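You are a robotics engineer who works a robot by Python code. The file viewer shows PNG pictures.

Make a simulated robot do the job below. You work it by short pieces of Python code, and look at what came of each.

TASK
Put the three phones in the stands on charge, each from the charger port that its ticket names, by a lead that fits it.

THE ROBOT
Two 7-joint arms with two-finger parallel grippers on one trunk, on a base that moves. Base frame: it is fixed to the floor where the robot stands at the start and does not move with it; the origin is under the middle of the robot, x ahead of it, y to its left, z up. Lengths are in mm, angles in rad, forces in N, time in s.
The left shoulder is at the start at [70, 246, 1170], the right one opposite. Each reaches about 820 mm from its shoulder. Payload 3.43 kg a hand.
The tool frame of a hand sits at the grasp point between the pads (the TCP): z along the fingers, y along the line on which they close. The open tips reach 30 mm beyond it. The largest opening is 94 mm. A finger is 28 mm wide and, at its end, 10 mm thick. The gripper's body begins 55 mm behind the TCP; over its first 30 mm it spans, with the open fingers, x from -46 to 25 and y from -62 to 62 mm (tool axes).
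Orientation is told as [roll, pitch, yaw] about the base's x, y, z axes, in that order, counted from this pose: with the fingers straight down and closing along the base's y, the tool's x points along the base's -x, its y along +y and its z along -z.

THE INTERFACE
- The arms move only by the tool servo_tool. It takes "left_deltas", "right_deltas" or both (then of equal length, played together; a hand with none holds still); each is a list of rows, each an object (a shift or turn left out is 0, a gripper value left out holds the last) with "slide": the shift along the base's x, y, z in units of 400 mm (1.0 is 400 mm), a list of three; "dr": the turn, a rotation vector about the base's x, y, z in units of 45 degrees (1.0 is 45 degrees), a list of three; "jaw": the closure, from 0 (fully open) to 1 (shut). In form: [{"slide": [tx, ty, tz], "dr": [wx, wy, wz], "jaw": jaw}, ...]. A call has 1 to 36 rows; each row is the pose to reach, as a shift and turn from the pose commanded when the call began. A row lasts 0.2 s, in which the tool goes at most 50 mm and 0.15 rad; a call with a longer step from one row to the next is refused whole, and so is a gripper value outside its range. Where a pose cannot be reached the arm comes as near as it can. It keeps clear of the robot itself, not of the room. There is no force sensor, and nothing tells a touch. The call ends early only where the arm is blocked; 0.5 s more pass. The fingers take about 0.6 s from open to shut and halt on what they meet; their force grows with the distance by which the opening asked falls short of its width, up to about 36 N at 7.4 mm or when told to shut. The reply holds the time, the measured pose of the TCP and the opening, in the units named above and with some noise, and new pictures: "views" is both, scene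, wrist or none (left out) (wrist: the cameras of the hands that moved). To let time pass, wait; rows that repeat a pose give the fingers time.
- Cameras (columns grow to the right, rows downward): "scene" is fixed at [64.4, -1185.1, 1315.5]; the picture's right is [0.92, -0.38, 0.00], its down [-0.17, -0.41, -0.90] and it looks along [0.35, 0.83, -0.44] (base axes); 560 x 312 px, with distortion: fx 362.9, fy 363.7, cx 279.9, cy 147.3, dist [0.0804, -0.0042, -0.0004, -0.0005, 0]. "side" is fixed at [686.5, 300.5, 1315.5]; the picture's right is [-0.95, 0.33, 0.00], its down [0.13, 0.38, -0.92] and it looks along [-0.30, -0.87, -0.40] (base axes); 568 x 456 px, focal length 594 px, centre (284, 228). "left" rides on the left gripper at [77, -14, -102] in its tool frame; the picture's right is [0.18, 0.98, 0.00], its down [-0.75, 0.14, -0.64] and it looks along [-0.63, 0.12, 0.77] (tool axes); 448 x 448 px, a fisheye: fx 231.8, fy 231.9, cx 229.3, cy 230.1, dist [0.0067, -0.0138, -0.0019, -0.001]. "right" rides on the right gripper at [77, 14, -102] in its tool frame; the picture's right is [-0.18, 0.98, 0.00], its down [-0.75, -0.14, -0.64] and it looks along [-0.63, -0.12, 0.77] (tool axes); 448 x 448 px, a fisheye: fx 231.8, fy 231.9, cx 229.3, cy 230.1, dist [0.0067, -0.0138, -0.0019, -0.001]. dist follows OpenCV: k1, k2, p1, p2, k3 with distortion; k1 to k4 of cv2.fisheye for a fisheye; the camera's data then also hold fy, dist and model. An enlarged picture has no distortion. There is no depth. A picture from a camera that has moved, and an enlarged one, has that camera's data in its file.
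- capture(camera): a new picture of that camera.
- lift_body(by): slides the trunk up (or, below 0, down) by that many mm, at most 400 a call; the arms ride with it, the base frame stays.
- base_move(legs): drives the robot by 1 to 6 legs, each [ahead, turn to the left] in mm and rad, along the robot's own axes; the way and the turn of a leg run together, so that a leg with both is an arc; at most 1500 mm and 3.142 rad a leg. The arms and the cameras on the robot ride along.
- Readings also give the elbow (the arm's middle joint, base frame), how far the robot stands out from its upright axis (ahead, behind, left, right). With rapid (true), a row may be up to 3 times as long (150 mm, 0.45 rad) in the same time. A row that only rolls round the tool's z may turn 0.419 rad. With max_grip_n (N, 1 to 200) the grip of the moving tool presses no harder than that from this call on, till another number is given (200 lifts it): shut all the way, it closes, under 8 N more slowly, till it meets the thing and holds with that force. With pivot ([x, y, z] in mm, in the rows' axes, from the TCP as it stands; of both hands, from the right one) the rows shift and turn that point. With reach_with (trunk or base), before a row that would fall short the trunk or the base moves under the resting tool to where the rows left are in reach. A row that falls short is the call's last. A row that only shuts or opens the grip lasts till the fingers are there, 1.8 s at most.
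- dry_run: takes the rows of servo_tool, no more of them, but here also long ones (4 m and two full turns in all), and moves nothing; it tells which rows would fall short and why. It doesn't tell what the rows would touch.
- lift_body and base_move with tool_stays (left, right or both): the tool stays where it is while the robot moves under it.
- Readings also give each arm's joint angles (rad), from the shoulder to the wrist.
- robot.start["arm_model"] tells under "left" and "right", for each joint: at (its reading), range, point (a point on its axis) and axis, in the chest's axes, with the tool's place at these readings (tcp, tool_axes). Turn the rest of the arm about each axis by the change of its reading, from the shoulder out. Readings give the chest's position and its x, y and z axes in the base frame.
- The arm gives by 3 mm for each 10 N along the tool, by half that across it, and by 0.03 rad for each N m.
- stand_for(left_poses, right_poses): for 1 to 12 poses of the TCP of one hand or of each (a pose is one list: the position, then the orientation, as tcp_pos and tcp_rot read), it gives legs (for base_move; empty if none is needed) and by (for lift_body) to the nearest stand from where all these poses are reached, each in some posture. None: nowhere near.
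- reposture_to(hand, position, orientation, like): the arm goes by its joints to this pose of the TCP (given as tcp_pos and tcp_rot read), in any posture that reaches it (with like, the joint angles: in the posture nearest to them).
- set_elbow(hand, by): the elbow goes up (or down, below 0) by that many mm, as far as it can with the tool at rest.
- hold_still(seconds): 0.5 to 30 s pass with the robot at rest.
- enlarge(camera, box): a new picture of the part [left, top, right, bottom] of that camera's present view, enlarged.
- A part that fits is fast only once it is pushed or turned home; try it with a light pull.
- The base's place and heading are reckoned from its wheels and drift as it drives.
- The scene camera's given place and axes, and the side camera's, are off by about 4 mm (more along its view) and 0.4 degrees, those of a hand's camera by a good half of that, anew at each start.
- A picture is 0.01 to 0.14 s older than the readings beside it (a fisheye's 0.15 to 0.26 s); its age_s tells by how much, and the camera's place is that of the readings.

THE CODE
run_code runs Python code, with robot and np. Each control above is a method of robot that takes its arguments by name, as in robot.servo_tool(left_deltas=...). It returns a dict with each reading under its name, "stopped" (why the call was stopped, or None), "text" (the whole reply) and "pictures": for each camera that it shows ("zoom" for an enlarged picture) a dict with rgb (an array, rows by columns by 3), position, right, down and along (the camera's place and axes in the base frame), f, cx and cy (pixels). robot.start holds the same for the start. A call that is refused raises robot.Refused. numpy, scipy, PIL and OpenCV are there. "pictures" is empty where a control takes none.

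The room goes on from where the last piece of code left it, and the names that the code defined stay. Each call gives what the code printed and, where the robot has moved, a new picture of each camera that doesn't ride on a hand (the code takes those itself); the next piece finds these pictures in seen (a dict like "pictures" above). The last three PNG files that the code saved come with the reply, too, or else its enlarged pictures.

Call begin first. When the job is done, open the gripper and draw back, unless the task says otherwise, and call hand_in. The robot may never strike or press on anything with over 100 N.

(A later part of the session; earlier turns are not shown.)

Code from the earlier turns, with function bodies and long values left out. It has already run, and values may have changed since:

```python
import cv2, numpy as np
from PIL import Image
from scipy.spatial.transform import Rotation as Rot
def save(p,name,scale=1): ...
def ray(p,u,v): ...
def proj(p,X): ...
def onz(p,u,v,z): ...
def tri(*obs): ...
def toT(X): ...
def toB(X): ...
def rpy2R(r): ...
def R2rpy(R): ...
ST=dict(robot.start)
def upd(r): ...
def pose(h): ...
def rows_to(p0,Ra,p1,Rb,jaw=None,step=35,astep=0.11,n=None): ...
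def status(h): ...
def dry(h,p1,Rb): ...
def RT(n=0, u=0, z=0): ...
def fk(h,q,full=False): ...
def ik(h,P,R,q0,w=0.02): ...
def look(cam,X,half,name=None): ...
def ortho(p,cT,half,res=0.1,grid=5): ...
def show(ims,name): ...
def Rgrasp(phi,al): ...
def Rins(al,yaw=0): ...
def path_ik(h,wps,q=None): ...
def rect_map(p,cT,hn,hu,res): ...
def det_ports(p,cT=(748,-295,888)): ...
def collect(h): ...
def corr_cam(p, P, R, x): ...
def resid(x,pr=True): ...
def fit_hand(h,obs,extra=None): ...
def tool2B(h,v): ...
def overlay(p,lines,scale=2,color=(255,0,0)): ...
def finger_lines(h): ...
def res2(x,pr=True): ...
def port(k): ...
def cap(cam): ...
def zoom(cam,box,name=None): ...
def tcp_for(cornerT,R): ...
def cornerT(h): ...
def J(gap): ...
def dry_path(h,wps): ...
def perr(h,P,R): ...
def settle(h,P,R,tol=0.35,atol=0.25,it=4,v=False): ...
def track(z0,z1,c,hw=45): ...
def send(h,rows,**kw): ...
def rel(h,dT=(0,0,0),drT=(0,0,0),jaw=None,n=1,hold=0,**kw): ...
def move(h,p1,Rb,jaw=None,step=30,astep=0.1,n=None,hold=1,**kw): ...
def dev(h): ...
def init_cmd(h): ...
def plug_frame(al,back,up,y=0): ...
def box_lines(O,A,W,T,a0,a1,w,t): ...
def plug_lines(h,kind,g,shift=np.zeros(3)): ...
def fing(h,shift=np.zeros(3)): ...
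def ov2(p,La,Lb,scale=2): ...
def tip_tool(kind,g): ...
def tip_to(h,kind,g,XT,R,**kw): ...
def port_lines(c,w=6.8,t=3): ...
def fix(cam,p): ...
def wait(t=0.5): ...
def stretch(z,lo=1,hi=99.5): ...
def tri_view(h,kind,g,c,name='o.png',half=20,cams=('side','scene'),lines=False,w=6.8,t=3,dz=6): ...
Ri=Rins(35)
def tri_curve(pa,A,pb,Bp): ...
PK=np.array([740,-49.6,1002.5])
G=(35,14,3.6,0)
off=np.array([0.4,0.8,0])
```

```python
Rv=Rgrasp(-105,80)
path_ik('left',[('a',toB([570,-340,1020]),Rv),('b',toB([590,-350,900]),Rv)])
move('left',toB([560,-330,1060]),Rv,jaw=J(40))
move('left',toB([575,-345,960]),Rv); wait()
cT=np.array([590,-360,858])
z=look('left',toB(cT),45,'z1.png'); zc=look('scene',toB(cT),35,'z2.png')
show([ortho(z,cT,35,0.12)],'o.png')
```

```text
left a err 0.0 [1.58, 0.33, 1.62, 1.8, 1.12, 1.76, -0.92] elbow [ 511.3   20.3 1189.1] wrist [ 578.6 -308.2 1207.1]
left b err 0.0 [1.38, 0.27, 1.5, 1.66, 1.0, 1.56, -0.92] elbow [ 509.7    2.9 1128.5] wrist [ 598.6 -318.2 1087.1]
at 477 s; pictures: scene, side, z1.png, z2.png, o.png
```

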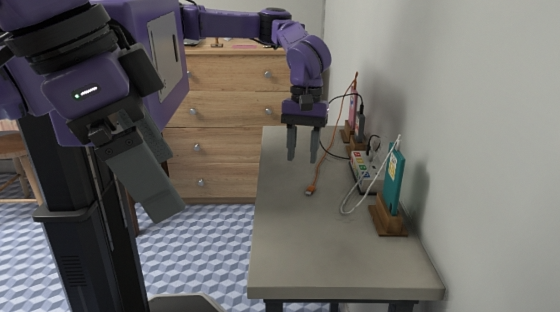

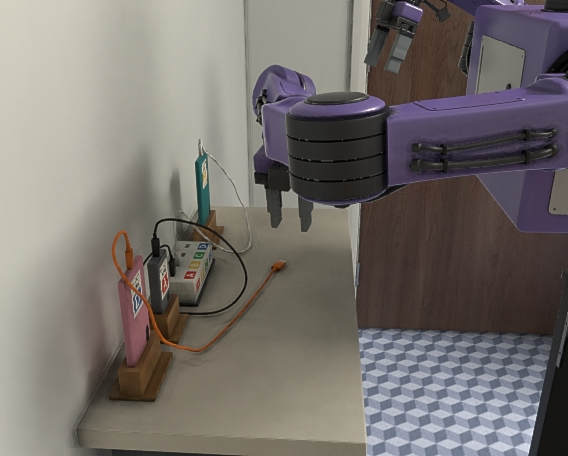

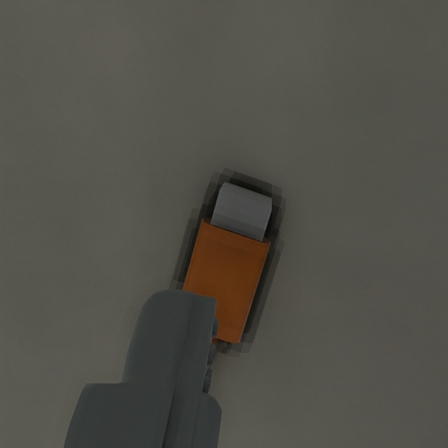

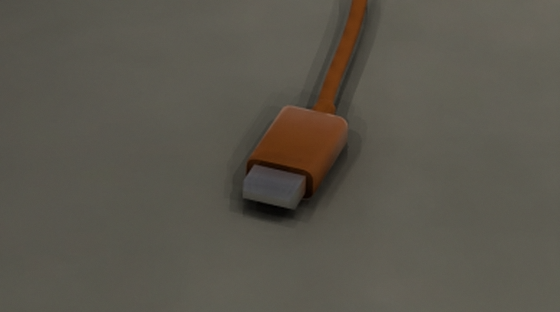

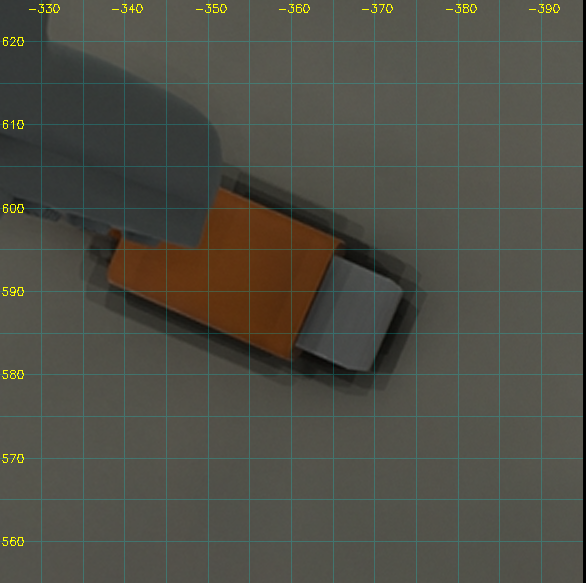

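```python
Rv=Rgrasp(-114,80)
move('left',tcp_for([598,-341,890],Rv),Rv,jaw=J(26),step=15)
move('left',tcp_for([598,-341,862],Rv),Rv,step=10)
move('left',tcp_for([598,-341,852],Rv),Rv,step=5); print(cornerT('left'),dev('left'))
rel('left',jaw=1,max_grip_n=20); print(ST['left_finger_gap'])
move('left',tcp_for([596,-341,862],Rv),Rv,step=5)
zs=look('side',toB([670,-200,930]),170,'z1.png')
Rv2=Rgrasp(-102,80)
move('left',tcp_for([542,-340,862],Rv2),Rv2,step=6,astep=0.03); wait()
zs=look('side',toB([670,-200,930]),170,'z2.png')
zc=look('scene',toB([660,-260,950]),170,'z3.png')
```

```text
[ 598.  -340.1  853.1] ([0.1, 0.9, 1.1], [-0.1, 0.1, -0.0])
15.0
at 485 s; pictures: scene, side, z1.png, z2.png, z3.png
```

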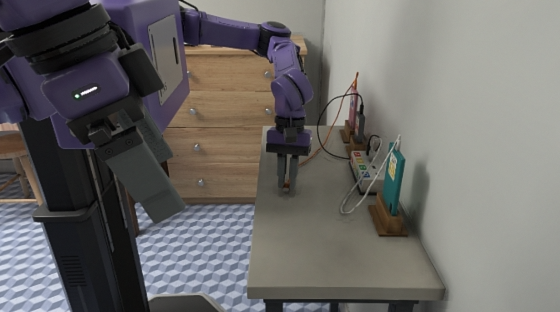

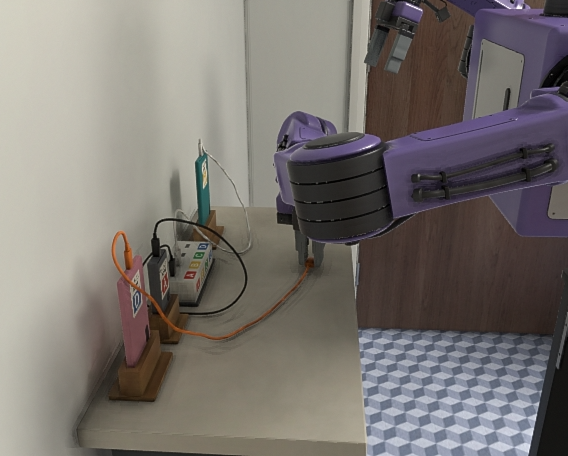

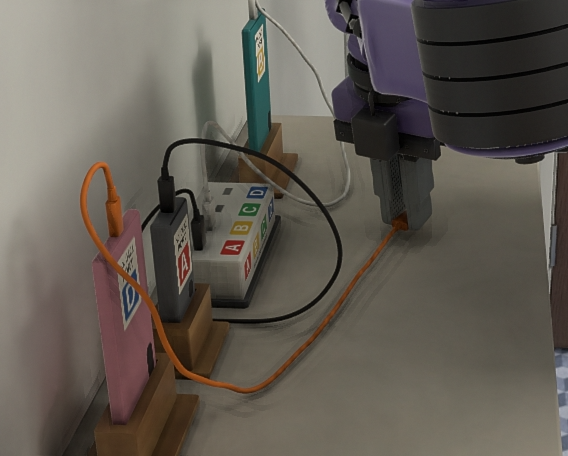

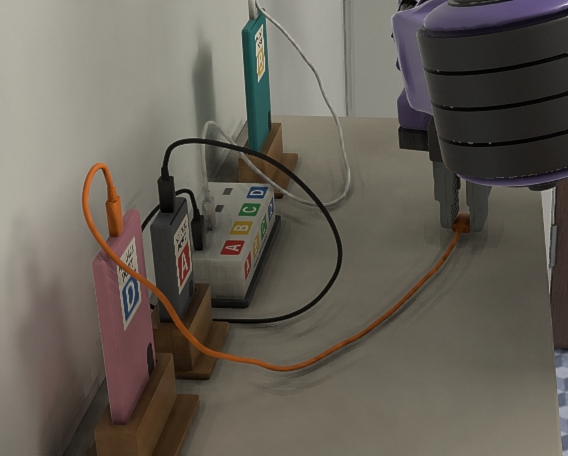

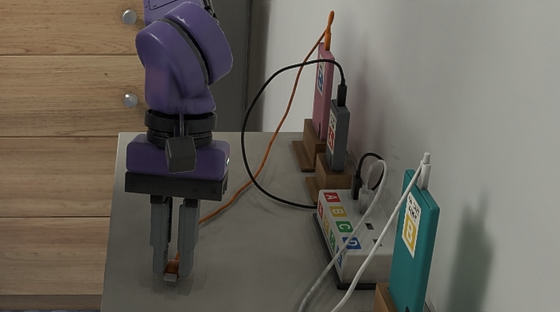

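```python
Rv2=Rgrasp(-95,80)
move('left',tcp_for([536,-345,860],Rv2),Rv2,step=6,astep=0.03)
move('left',tcp_for([536,-345,851.5],Rv2),Rv2,step=4); print(cornerT('left'),dev('left'))
rel('left',jaw=J(32))
move('left',tcp_for([536,-348,885],Rv2),Rv2,step=10)
Rg=Rgrasp(-97,35)
path_ik('left',[('a',tcp_for([535,-352,880],Rg),Rg),('b',tcp_for([535,-352,850],Rg),Rg)])
move('left',tcp_for([535,-352,875],Rg),Rg,astep=0.07); wait(); status('left')
cT=np.array([535,-357,858])
z=look('left',toB(cT),32,'z1.png'); zc=look('scene',toB(cT),35,'z2.png')
show([ortho(z,cT,26,0.1)],'o.png')
```

```text
[ 535.6 -345.5  852.3] ([-0.4, -0.3, 0.8], [-0.2, 0.1, -0.1])
left a err 0.0 [0.87, 0.72, 1.82, 2.0, 1.37, 0.89, -0.99] elbow [ 411.3  120.6 1034.1] wrist [ 555.9 -182.  1017.1]
left b err 0.0 [0.82, 0.7, 1.8, 1.94, 1.38, 0.85, -1.05] elbow [ 406.2  116.4 1023.4] wrist [ 555.9 -182.   987.1]
left T [ 536.8 -338.   903.2] rpyT [ 0.2 55.2 83.3] gap 32.0 elbowT [ 410.7  119.6 1032.6] q [0.86, 0.72, 1.81, 1.99, 1.38, 0.87, -1.0]
at 493 s; pictures: scene, side, z1.png, z2.png, o.png
```

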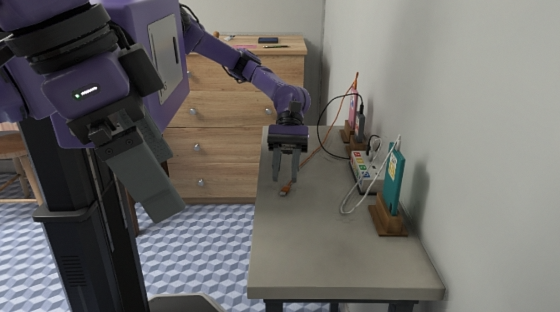

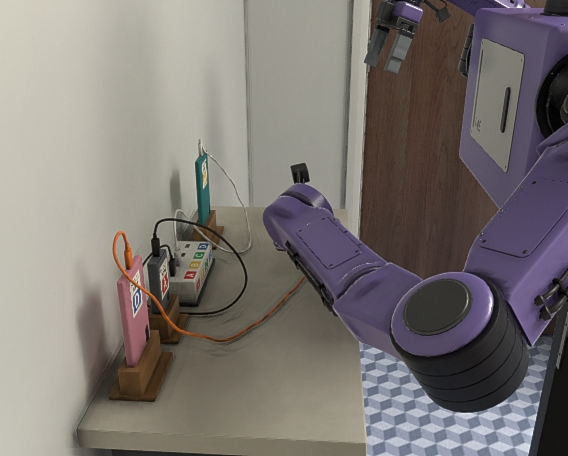

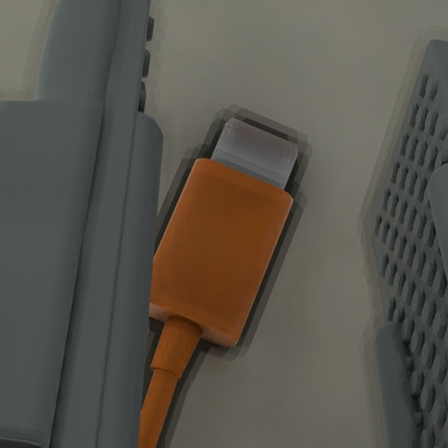

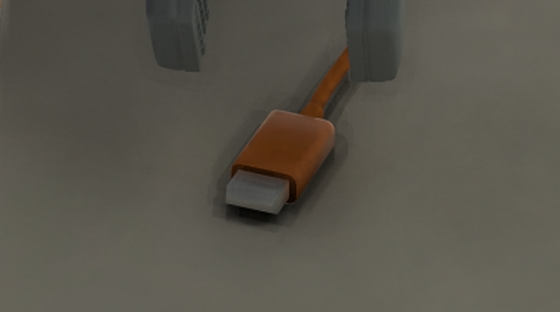

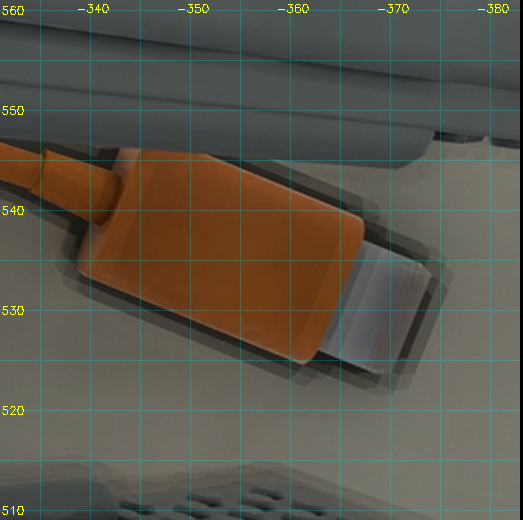

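```python
Rg=Rgrasp(-104,35)
move('left',tcp_for([538.5,-348.6,864],Rg),Rg,step=6,astep=0.04,jaw=J(28))
for z in (857,853,850.2):
    move('left',tcp_for([538.5,-348.6,z],Rg),Rg,step=6); print(cornerT('left'),dev('left'))
wait()
z=look('scene',toB([535,-357,858]),25,'z1.png')
rel('left',jaw=1,max_grip_n=200); print(ST['left_finger_gap'],dev('left'))
rel('left',(-3,3,30),n=4,hold=1); wait(); print(ST['left_finger_gap'])
G=(35,17,4.3,0)
z=look('scene',tool2B('left',[-5,0,30]),25,'z2.png')
z=look('left',tool2B('left',[-5,0,30]),25); Image.fromarray(ov2(stretch(z),plug_lines('left','A',G),[],1.3)).save('z3.png')
```

```text
[ 537.  -349.5  857.2] ([-1.5, -0.8, 0.1], [-0.2, 0.1, -0.0])
[ 537.3 -348.7  854.1] ([-1.2, 0.0, 1.0], [-0.2, 0.1, -0.1])
[ 538.2 -348.1  851. ] ([-0.3, 0.6, 0.7], [-0.2, 0.1, -0.0])
14.9 ([-0.3, 0.6, 0.7], [-0.2, 0.1, -0.0])
14.9
at 498 s; pictures: scene, side, z1.png, z2.png, z3.png
```

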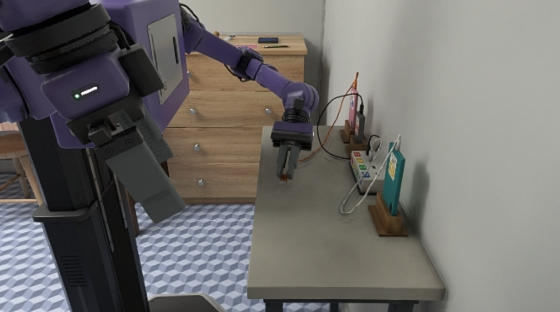

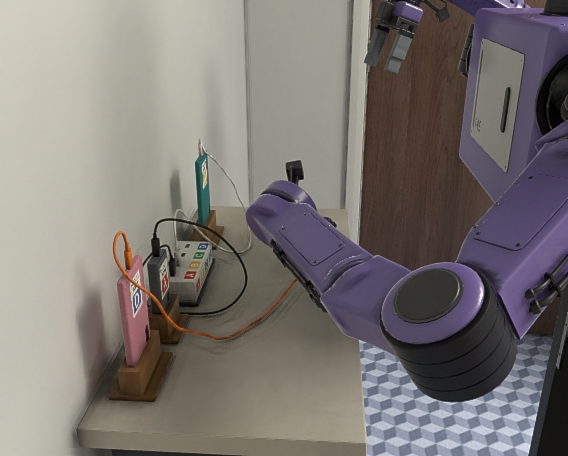

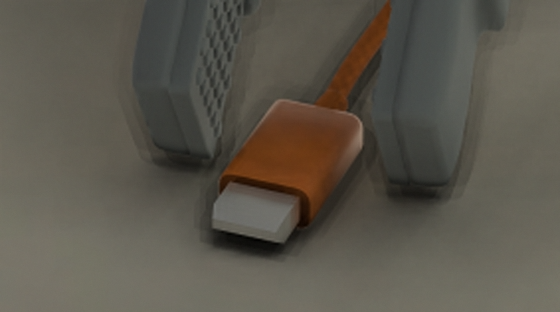

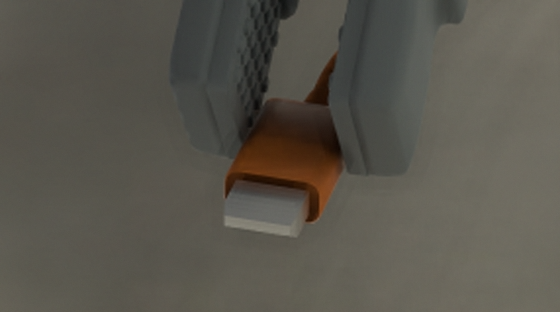

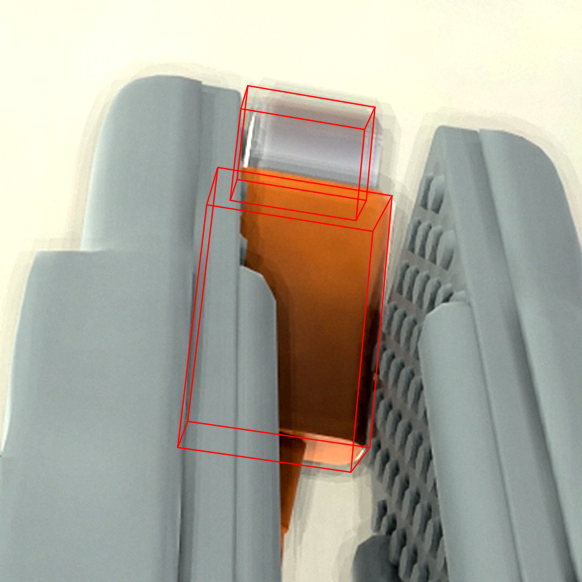

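```python
Rm=Rot.from_rotvec(Rot.from_matrix(Ri@Rg.T).as_rotvec()*0.45).as_matrix()@Rg
wps=[('a',toB([540,-325,1010]),Rg),('b',toB([550,-300,1140]),Rm),('c',toB([580,-285,1250]),Ri)]
path_ik('left',wps)
for i,(n,P,R) in enumerate(wps):
    move('left',P,R,step=10,astep=0.05)
    wait(0.5); z=look('scene',toB([660,-200,1040]),230,f'z{i}.png')
status('left')
```

```text
left a err 0.0 [1.07, 0.74, 1.91, 2.05, 1.54, 1.12, -1.06] elbow [ 434.1  126.6 1077.3] wrist [ 577.7 -174.  1119. ]
left b err 0.0 [1.74, 0.58, 1.8, 1.98, 1.37, 1.72, -1.53] elbow [ 479.6   87.1 1231.1] wrist [ 552.1 -229.5 1316.4]
left c err 0.0 [2.32, 0.43, 1.57, 1.93, 1.09, 1.92, -2.27] elbow [ 428.5   46.  1368.8] wrist [ 471.  -285.1 1405.6]
left T [ 579.5 -285.3 1250.9] rpyT [  0.  -34.8   0.3] gap 14.8 elbowT [ 430.6   45.7 1372.2] q [2.32, 0.43, 1.58, 1.93, 1.09, 1.92, -2.27]
at 512 s; pictures: scene, side, z0.png, z1.png, z2.png
```

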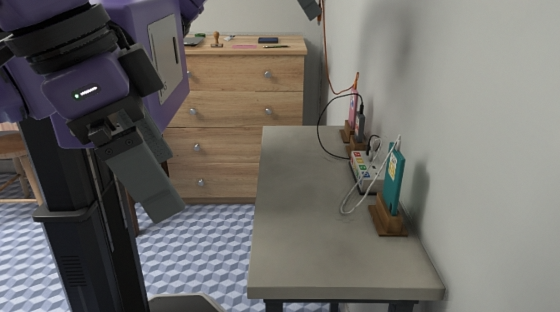

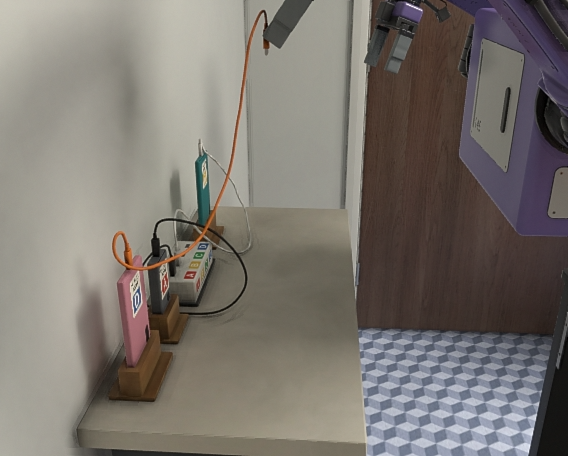

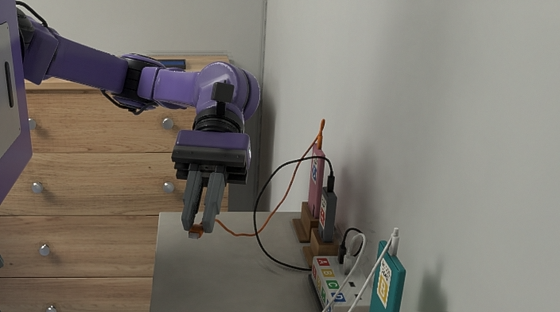

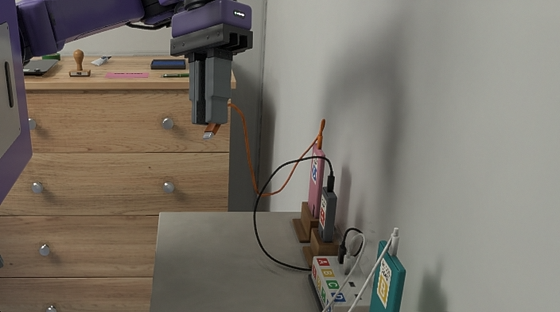

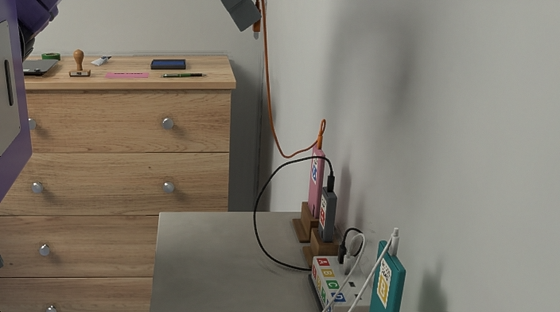

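```python
wps=[('a',toB([660,-305,1230]),Ri),('b',toB([670,-320,1120]),Ri),('c',toB([670,-320,1020]),Ri)]
for i,(n,P,R) in enumerate(wps):
    move('left',P,R,step=8,astep=0.05)
    wait(0.5); 
    if i==1: z=look('side',toB([690,-200,1000]),170,'z1.png')
zs=look('side',toB([690,-200,980]),160,'z2.png')
p=cap('left'); save(p,'l.png',2)
status('left')
```

```text
left T [ 670.3 -319.4 1020.7] rpyT [ -0.1 -34.8   0.3] gap 14.8 elbowT [ 504.7    0.6 1256.2] q [1.87, 0.26, 1.28, 1.83, 0.72, 1.55, -1.94]
at 523 s; pictures: scene, side, z1.png, z2.png, l.png
```

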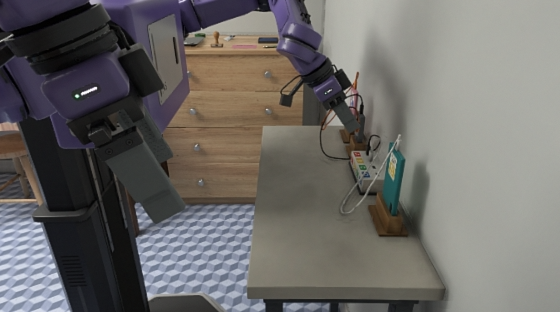

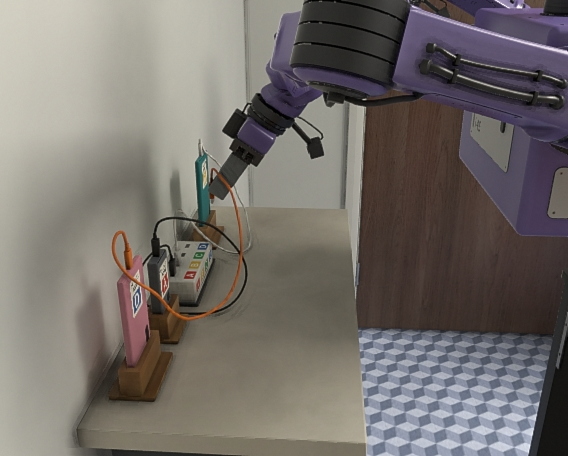

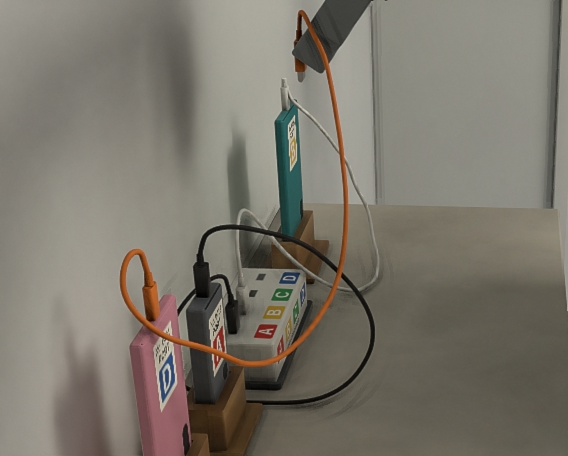

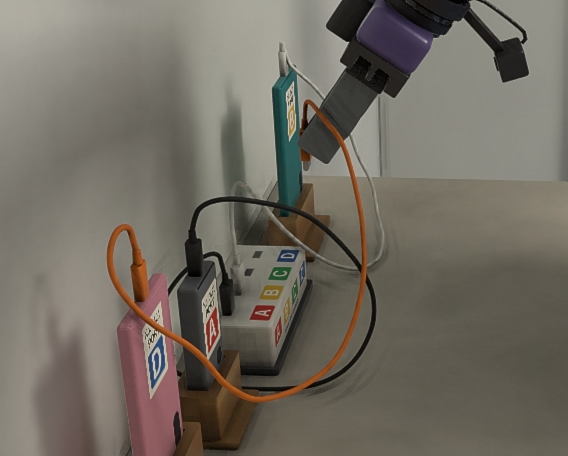

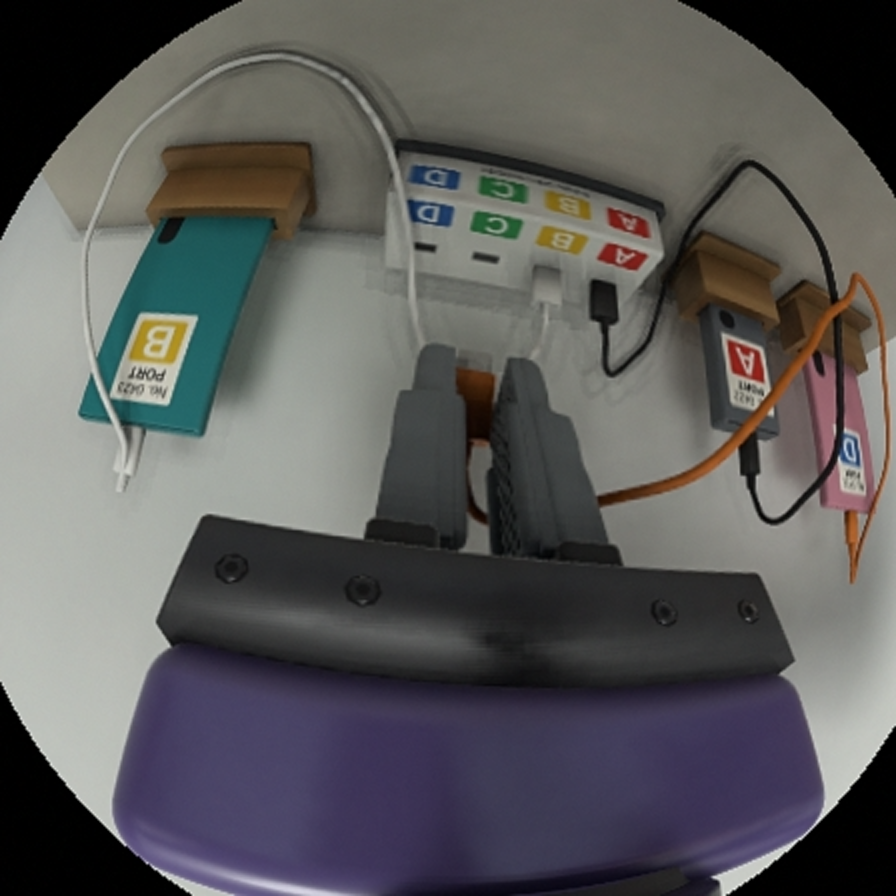

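```python
zs=look('side',toB([720,-345,920]),70,'z1.png'); zc=look('scene',toB([720,-345,920]),70,'z2.png'); zw=look('left',toB([720,-345,915]),55,'z3.png')
```

```text
at 523 s; pictures: z1.png, z2.png, z3.png
```

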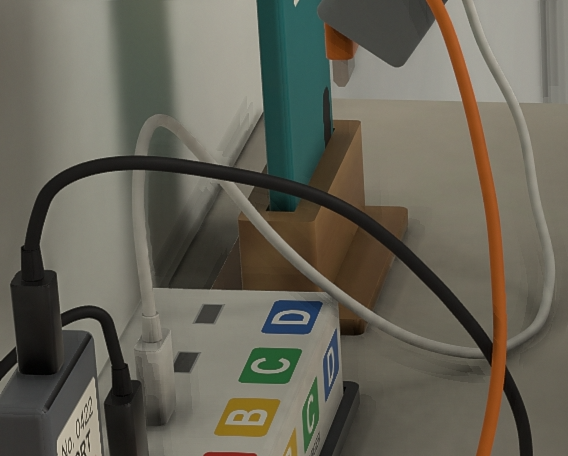

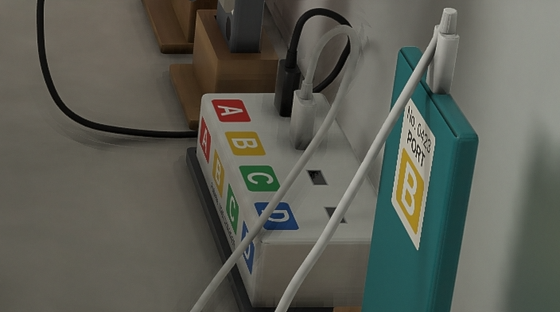

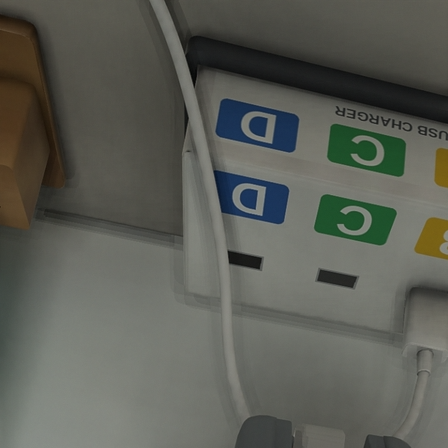

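```python
tri_curve(zs,[(160,120),(190,140),(222,180),(260,228),(300,266),(335,295),(390,330)],zw,[(240,405),(229,340),(226,280),(219,225),(205,165),(190,95),(160,10)])
tri_curve(zs,[(160,120),(190,140),(222,180),(260,228),(300,266),(335,295),(390,330)],zc,[(335,32),(352,35),(353,62),(335,110),(305,157),(270,210),(235,260),(197,308)])
```

```text
(160, 120) [ 751.5 -339.9  950.3] [6.4, 6.4]
(190, 140) [ 744.6 -338.9  948.9] [1.6, 1.6]
(222, 180) [ 737.4 -342.9  935.9] [0.0, 0.0]
(260, 228) [ 727.7 -347.6  918.1] [0.0, 0.0]
(300, 266) [ 717.1 -352.5  903.5] [0.1, 0.1]
(335, 295) [ 707.9 -358.9  890.9] [0.1, 0.1]
(390, 330) [ 692.9 -369.3  874.2] [0.0, 0.0]
(160, 120) [ 748.1 -315.7  966. ] [0.0, 0.0]
(190, 140) [ 745.3 -338.4  950.6] [0.1, 0.1]
(222, 180) [ 737.7 -344.5  935.2] [0.0, 0.0]
(260, 228) [ 727.9 -348.1  918. ] [0.0, 0.0]
(300, 266) [ 717.4 -354.   902.8] [0.1, 0.1]
(335, 295) [ 708.  -360.   890.3] [0.1, 0.1]
(390, 330) [ 693.  -370.1  873.8] [0.0, 0.0]
at 523 s; pictures: none, as the robot has not moved
```

```python
C_=port('C'); D_=port('D')
tip_to('left','A',G,C_+[-45,-1,45],Ri,step=8)
tip_to('left','A',G,C_+[-22,-1,14],Ri,step=6); wait(0.5)
z=look('side',toB([690,-200,980]),160,'z1.png')
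tip_to('left','A',G,C_+[-3,-2,8],Ri,step=5); wait(0.5)
z=look('scene',toB([720,-330,925]),75,'z2.png')
p=cap('left'); save(p,'l.png',2)
```

```text
tip read [ 703.3 -311.4  937. ] dev ([1.8, 0.0, 1.9], [-0.1, 0.2, 0.2]) gap 14.8
tip read [ 723.4 -310.8  905.3] dev ([-1.1, 0.6, 1.2], [-0.1, 0.2, 0.2]) gap 14.8
tip read [ 745.  -312.3  899.2] dev ([1.5, 0.1, 1.1], [-0.1, 0.2, 0.2]) gap 14.8
at 528 s; pictures: scene, side, z1.png, z2.png, l.png
```

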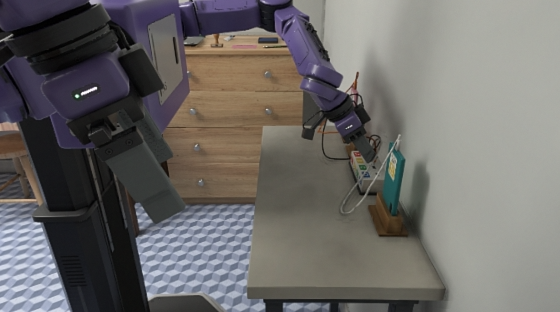

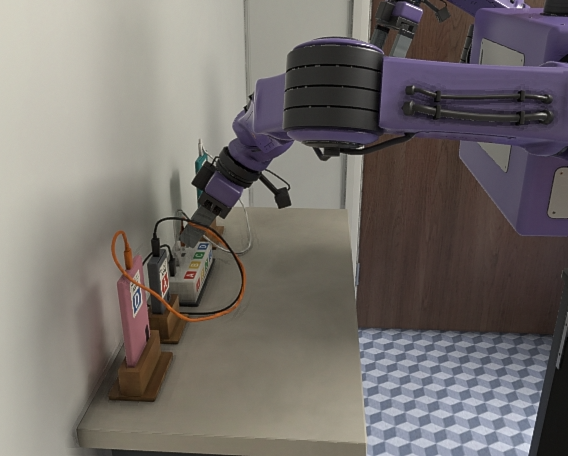

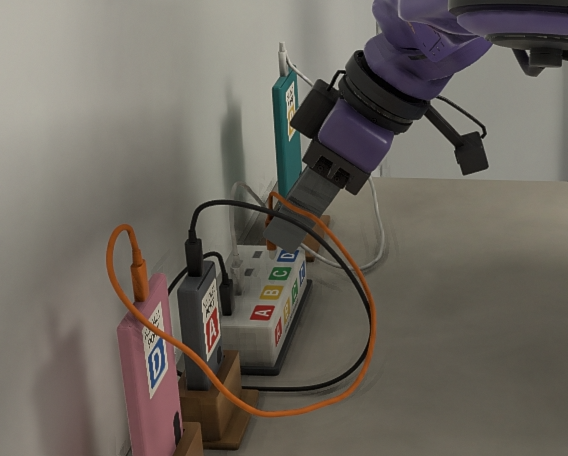

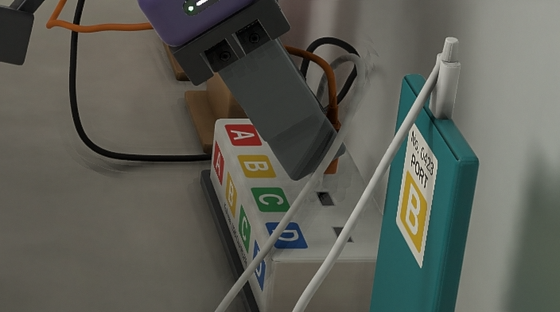

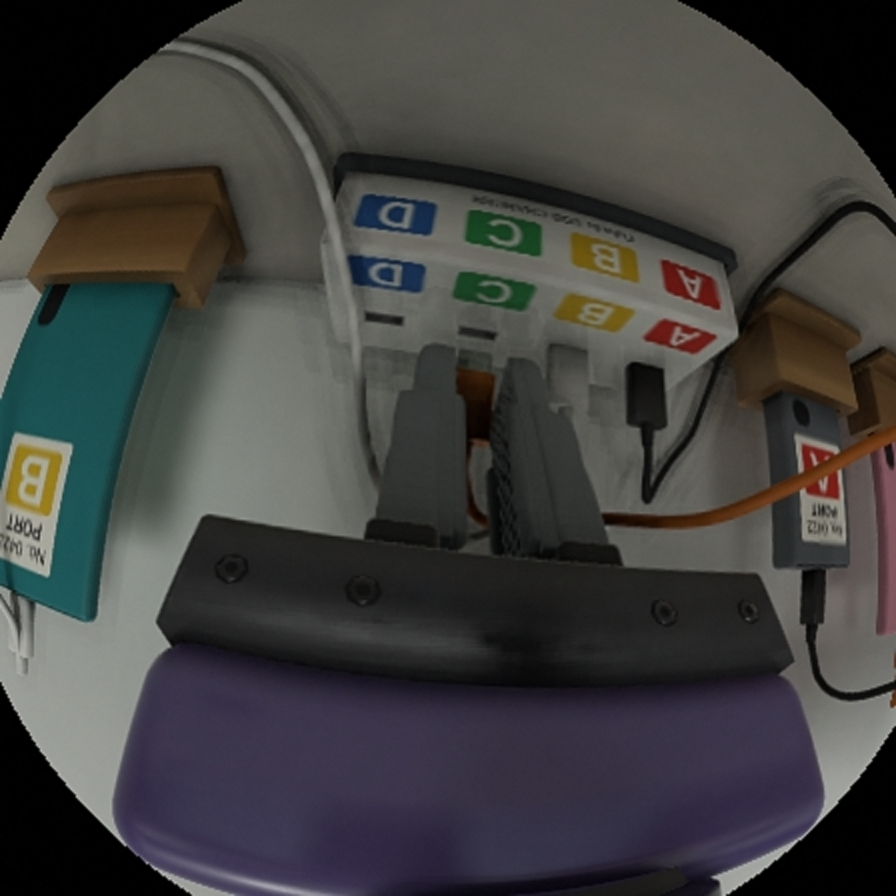

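```python
tip_to('left','A',G,C_+[-1.5,-4,4.5],Ri,step=5)
tip_to('left','A',G,D_+[-1.5,14,4.5],Ri,step=4)
tip_to('left','A',G,D_+[-1.2,-1.2,4.5],Ri,step=4); wait(0.5)
z=look('side',toB([690,-200,980]),160,'z1.png')
p=cap('left'); save(p,'l.png',2)
Z=tri_view('left','A',G,D_,'o1.png',half=24,dz=8)
```

```text
tip read [ 745.7 -314.3  895. ] dev ([0.7, 0.1, 0.4], [-0.1, 0.2, 0.2]) gap 14.8
tip read [ 745.6 -329.9  895. ] dev ([0.7, 0.6, 0.4], [-0.1, 0.2, 0.2]) gap 14.8
tip read [ 746.9 -346.6  894.3] dev ([1.8, -1.0, -0.3], [-0.1, 0.2, 0.2]) gap 14.8
at 533 s; pictures: scene, side, z1.png, l.png, o1.png
```

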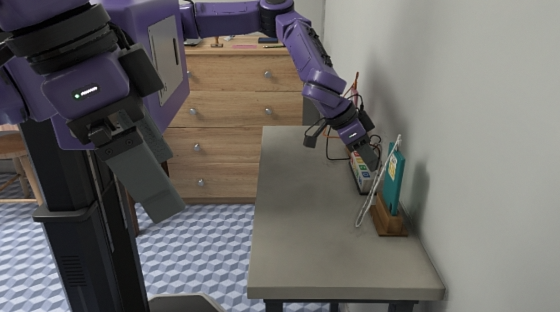

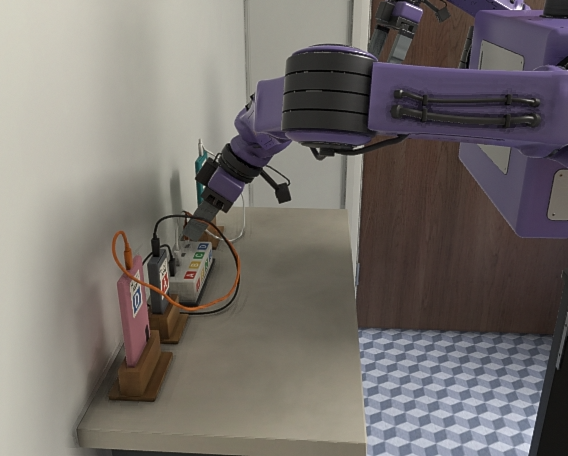

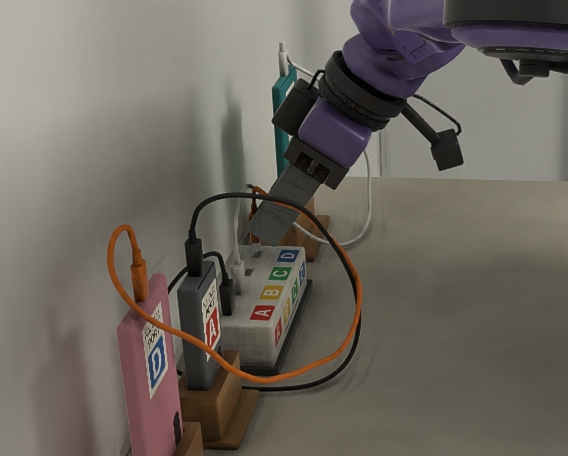

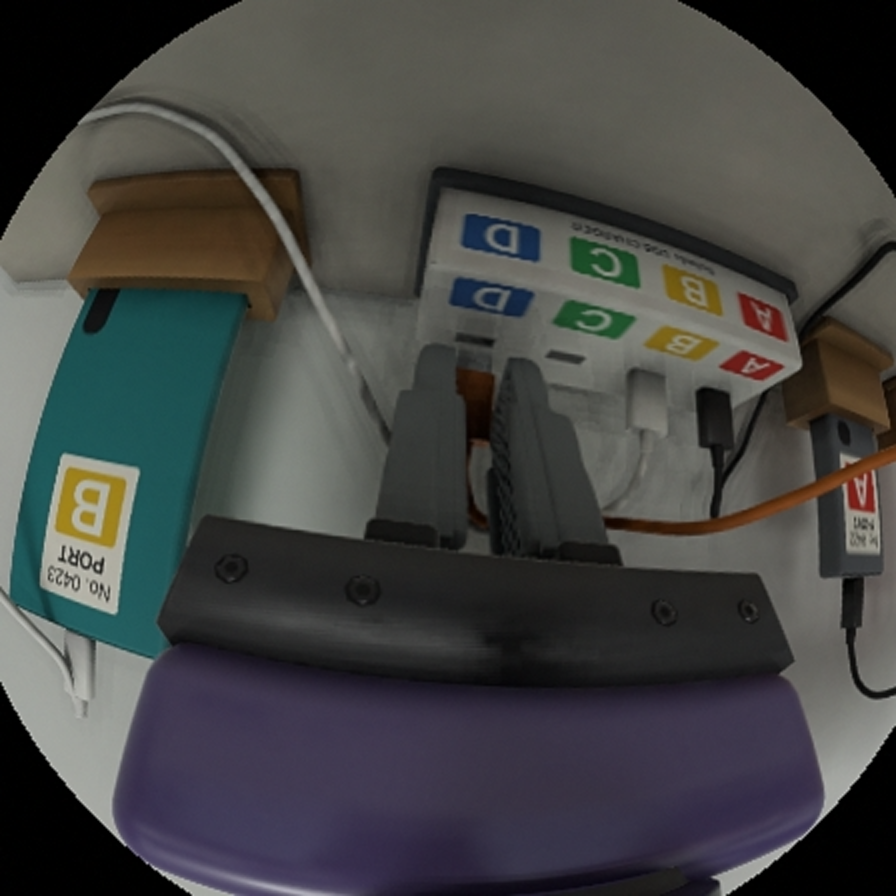

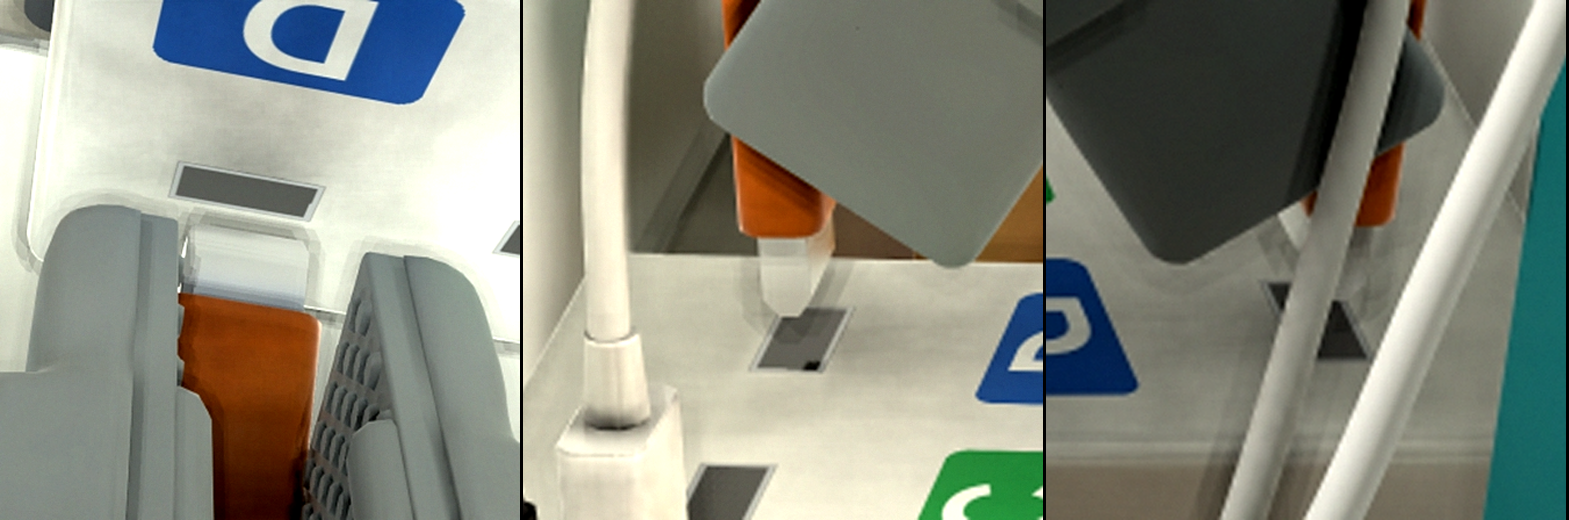

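```python
off=np.array([-1.2,-1.8,0])
tip_to('left','A',G,D_+off+[0,0,0.8],Ri,n=2)
Z=tri_view('left','A',G,D_,'o1.png',half=18,dz=5)
```

```text
tip read [ 744.3 -345.1  891. ] dev ([-0.8, 1.0, 0.1], [0.0, 0.1, 0.3]) gap 14.8
at 534 s; pictures: scene, side, o1.png
```

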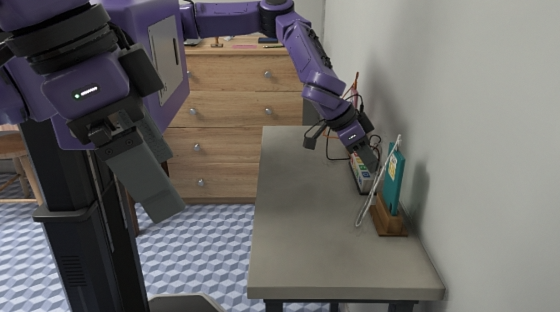

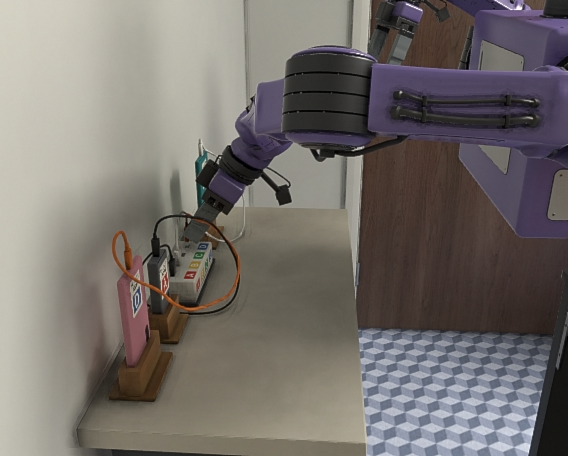

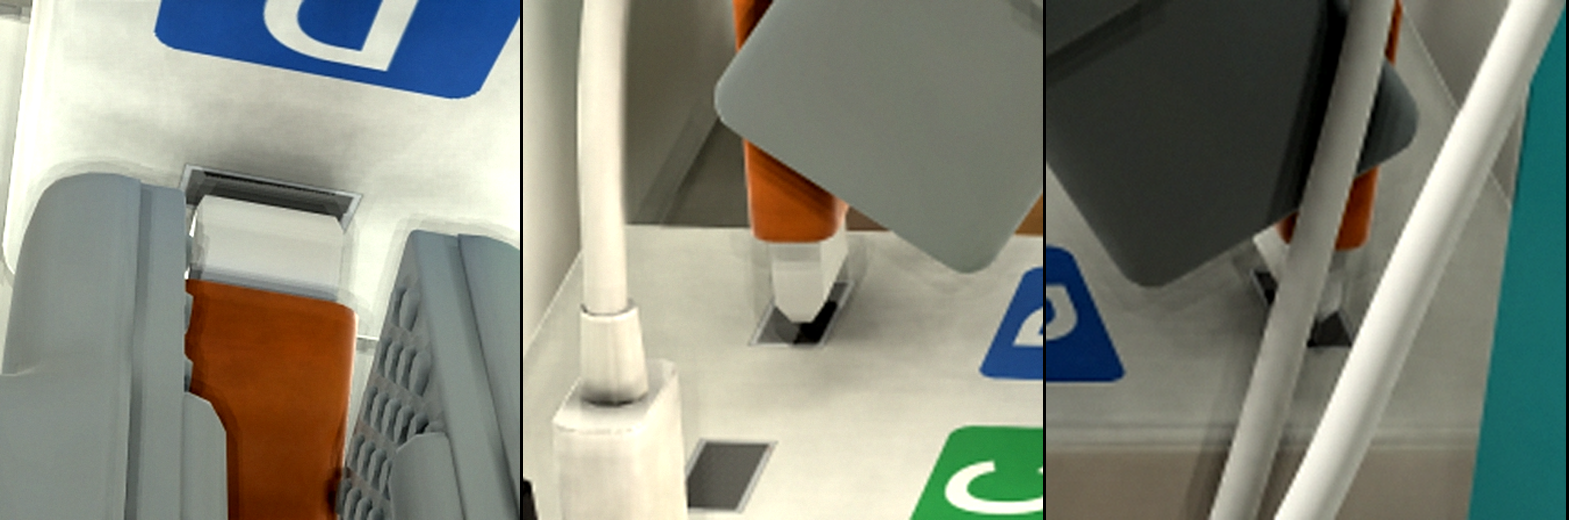

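```python
off=np.array([-0.9,-2.0,0])
for dz in (-2,-5,-8):
    tip_to('left','A',G,D_+off+[0,0,dz],Ri,n=2)
Z=tri_view('left','A',G,D_,'o1.png',half=18,dz=5)
```

```text
tip read [ 745.7 -344.8  888.7] dev ([0.2, 1.6, 0.6], [-0.0, 0.1, 0.2]) gap 14.8
tip read [ 745.  -346.2  888.4] dev ([-0.6, -0.0, 3.2], [0.1, -0.1, 0.4]) gap 14.8
tip read [ 745.2 -345.3  887.1] dev ([-0.5, 1.0, 4.9], [0.0, -0.2, 0.3]) gap 14.8
at 537 s; pictures: scene, side, o1.png
```

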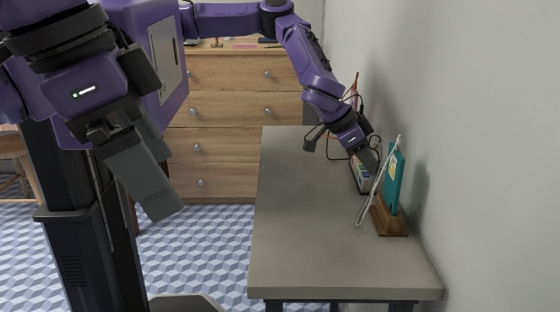

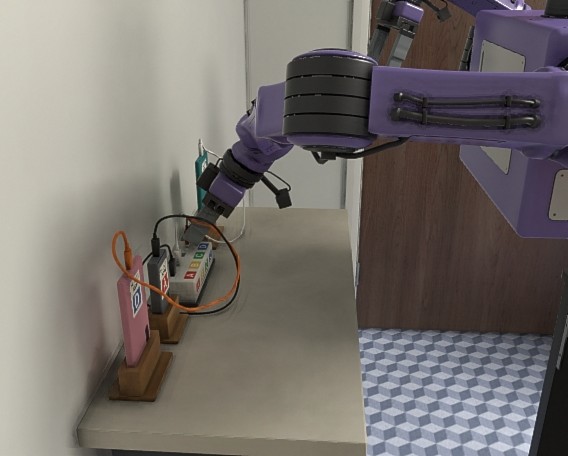

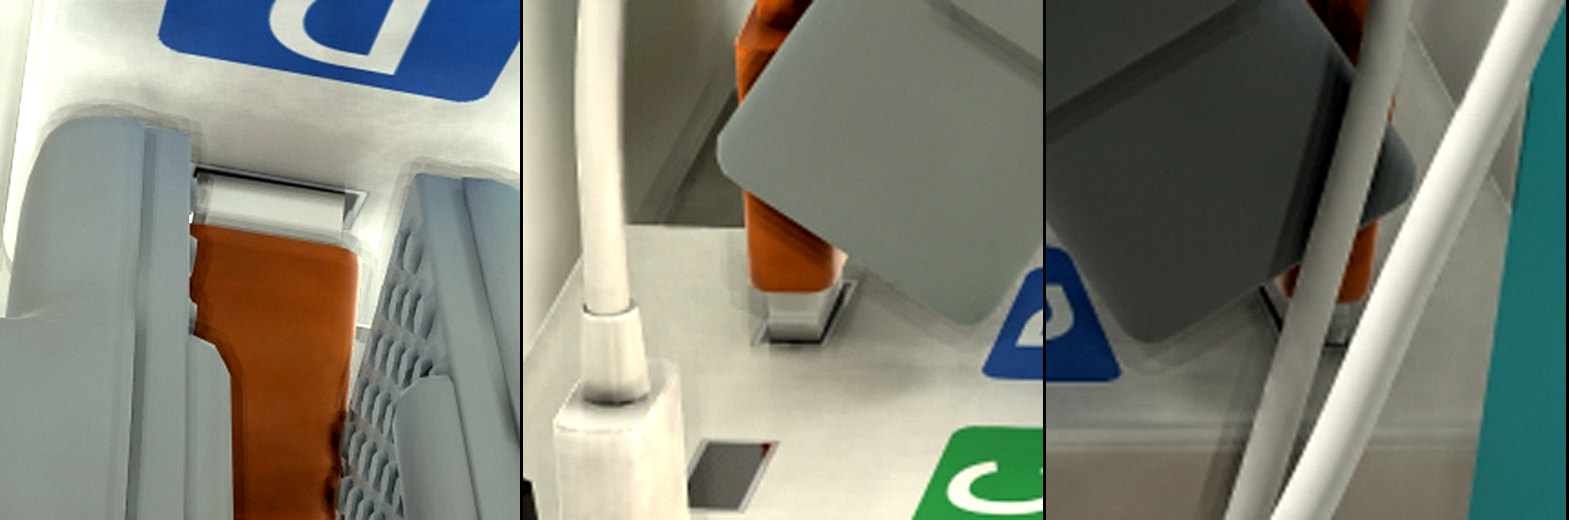

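```python
for dz in (-10.5,-13,-15.5,-17.5):
    tip_to('left','A',G,D_+off+[0,0,dz],Ri,n=2)
Z=tri_view('left','A',G,D_,'o1.png',half=18,dz=5)
```

```text
tip read [ 746.2 -346.   884.9] dev ([0.2, 0.3, 5.0], [-0.1, -0.6, 0.4]) gap 14.8
tip read [ 745.2 -346.5  883.4] dev ([-0.8, -0.3, 6.0], [0.0, -0.6, 0.5]) gap 14.8
tip read [ 745.7 -345.1  881.1] dev ([-0.2, 1.2, 6.3], [0.0, -0.4, 0.5]) gap 14.8
tip read [ 745.8 -345.2  881. ] dev ([-0.4, 1.2, 8.0], [-0.0, -0.8, 0.3]) gap 14.8
at 540 s; pictures: scene, side, o1.png
```

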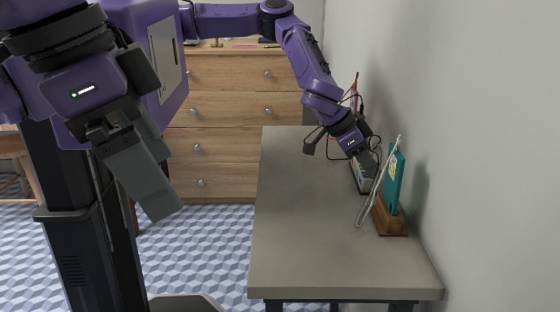

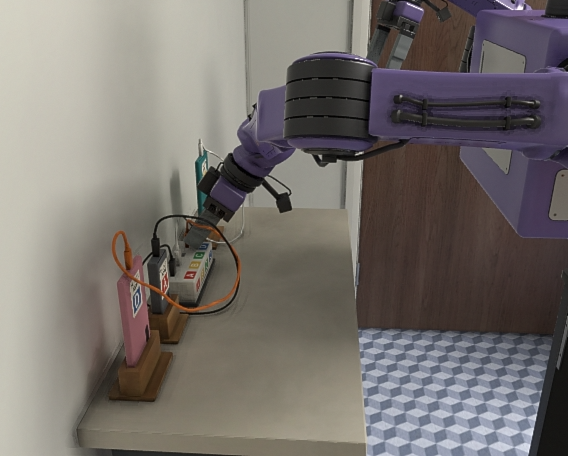

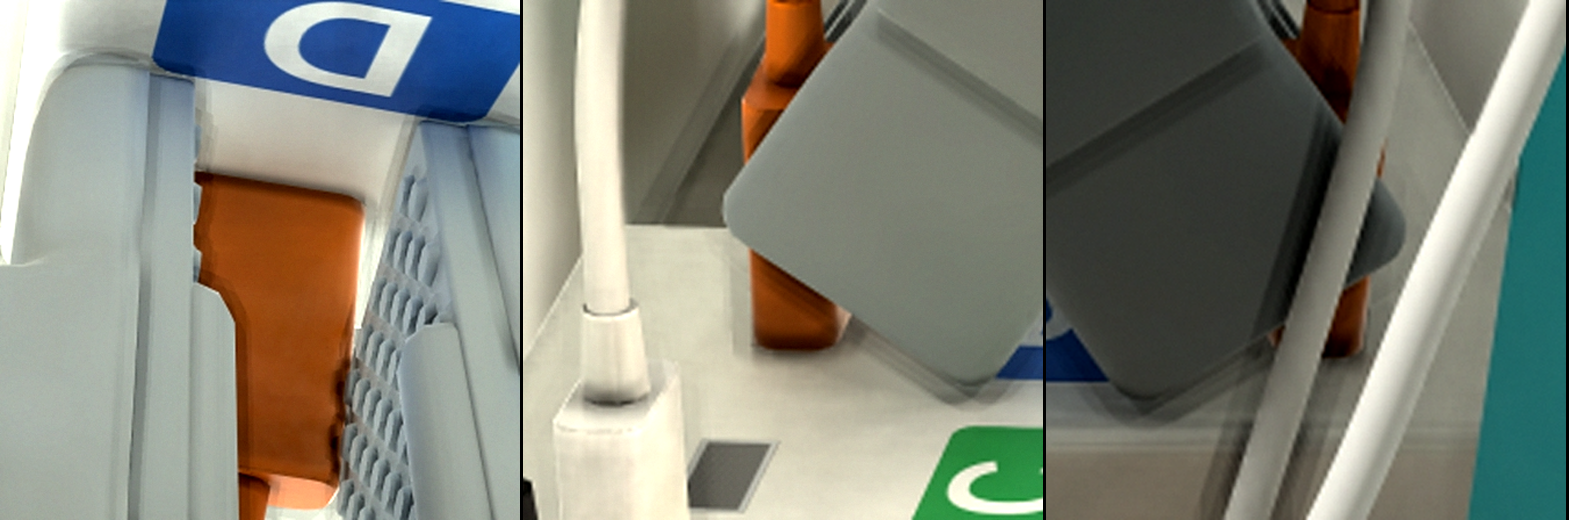

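```python
tip_to('left','A',G,D_+off+[0,0,-19],Ri,n=2)
tip_to('left','A',G,D_+off+[0,0.5,-10],Ri,n=3)
tip_to('left','A',G,D_+off+[0,0.5,-7.8],Ri,n=2)
Z=tri_view('left','A',G,D_,'o1.png',half=18,dz=5)
tip_to('left','A',G,D_+off+[0,0.5,-13],Ri,n=2)
tip_to('left','A',G,D_+off+[0,0.5,-10.5],Ri,n=1)
rel('left',jaw=J(22)); print(ST['left_finger_gap'])
rel('left',(-14,0,5),n=4)
rel('left',(-25,-4,4),n=5); wait()
z=look('side',toB([700,-300,940]),90,'z2.png')
p=cap('left'); save(p,'l.png',2)
```

```text
tip read [ 745.7 -345.2  881. ] dev ([-0.5, 1.1, 9.5], [-0.0, -0.8, 0.3]) gap 14.8
tip read [ 745.7 -345.2  881.1] dev ([0.2, 0.7, 0.9], [-0.0, 0.0, 0.3]) gap 14.8
tip read [ 745.6 -344.8  880.8] dev ([0.4, 1.0, -1.4], [0.0, 0.5, 0.3]) gap 14.8
tip read [ 745.9 -345.2  880.8] dev ([0.3, 0.6, 3.6], [0.0, -0.1, 0.4]) gap 14.8
tip read [ 745.3 -345.2  880.8] dev ([-0.1, 0.6, 1.2], [0.0, 0.2, 0.4]) gap 14.8
21.9
at 548 s; pictures: scene, side, o1.png, z2.png, l.png
```

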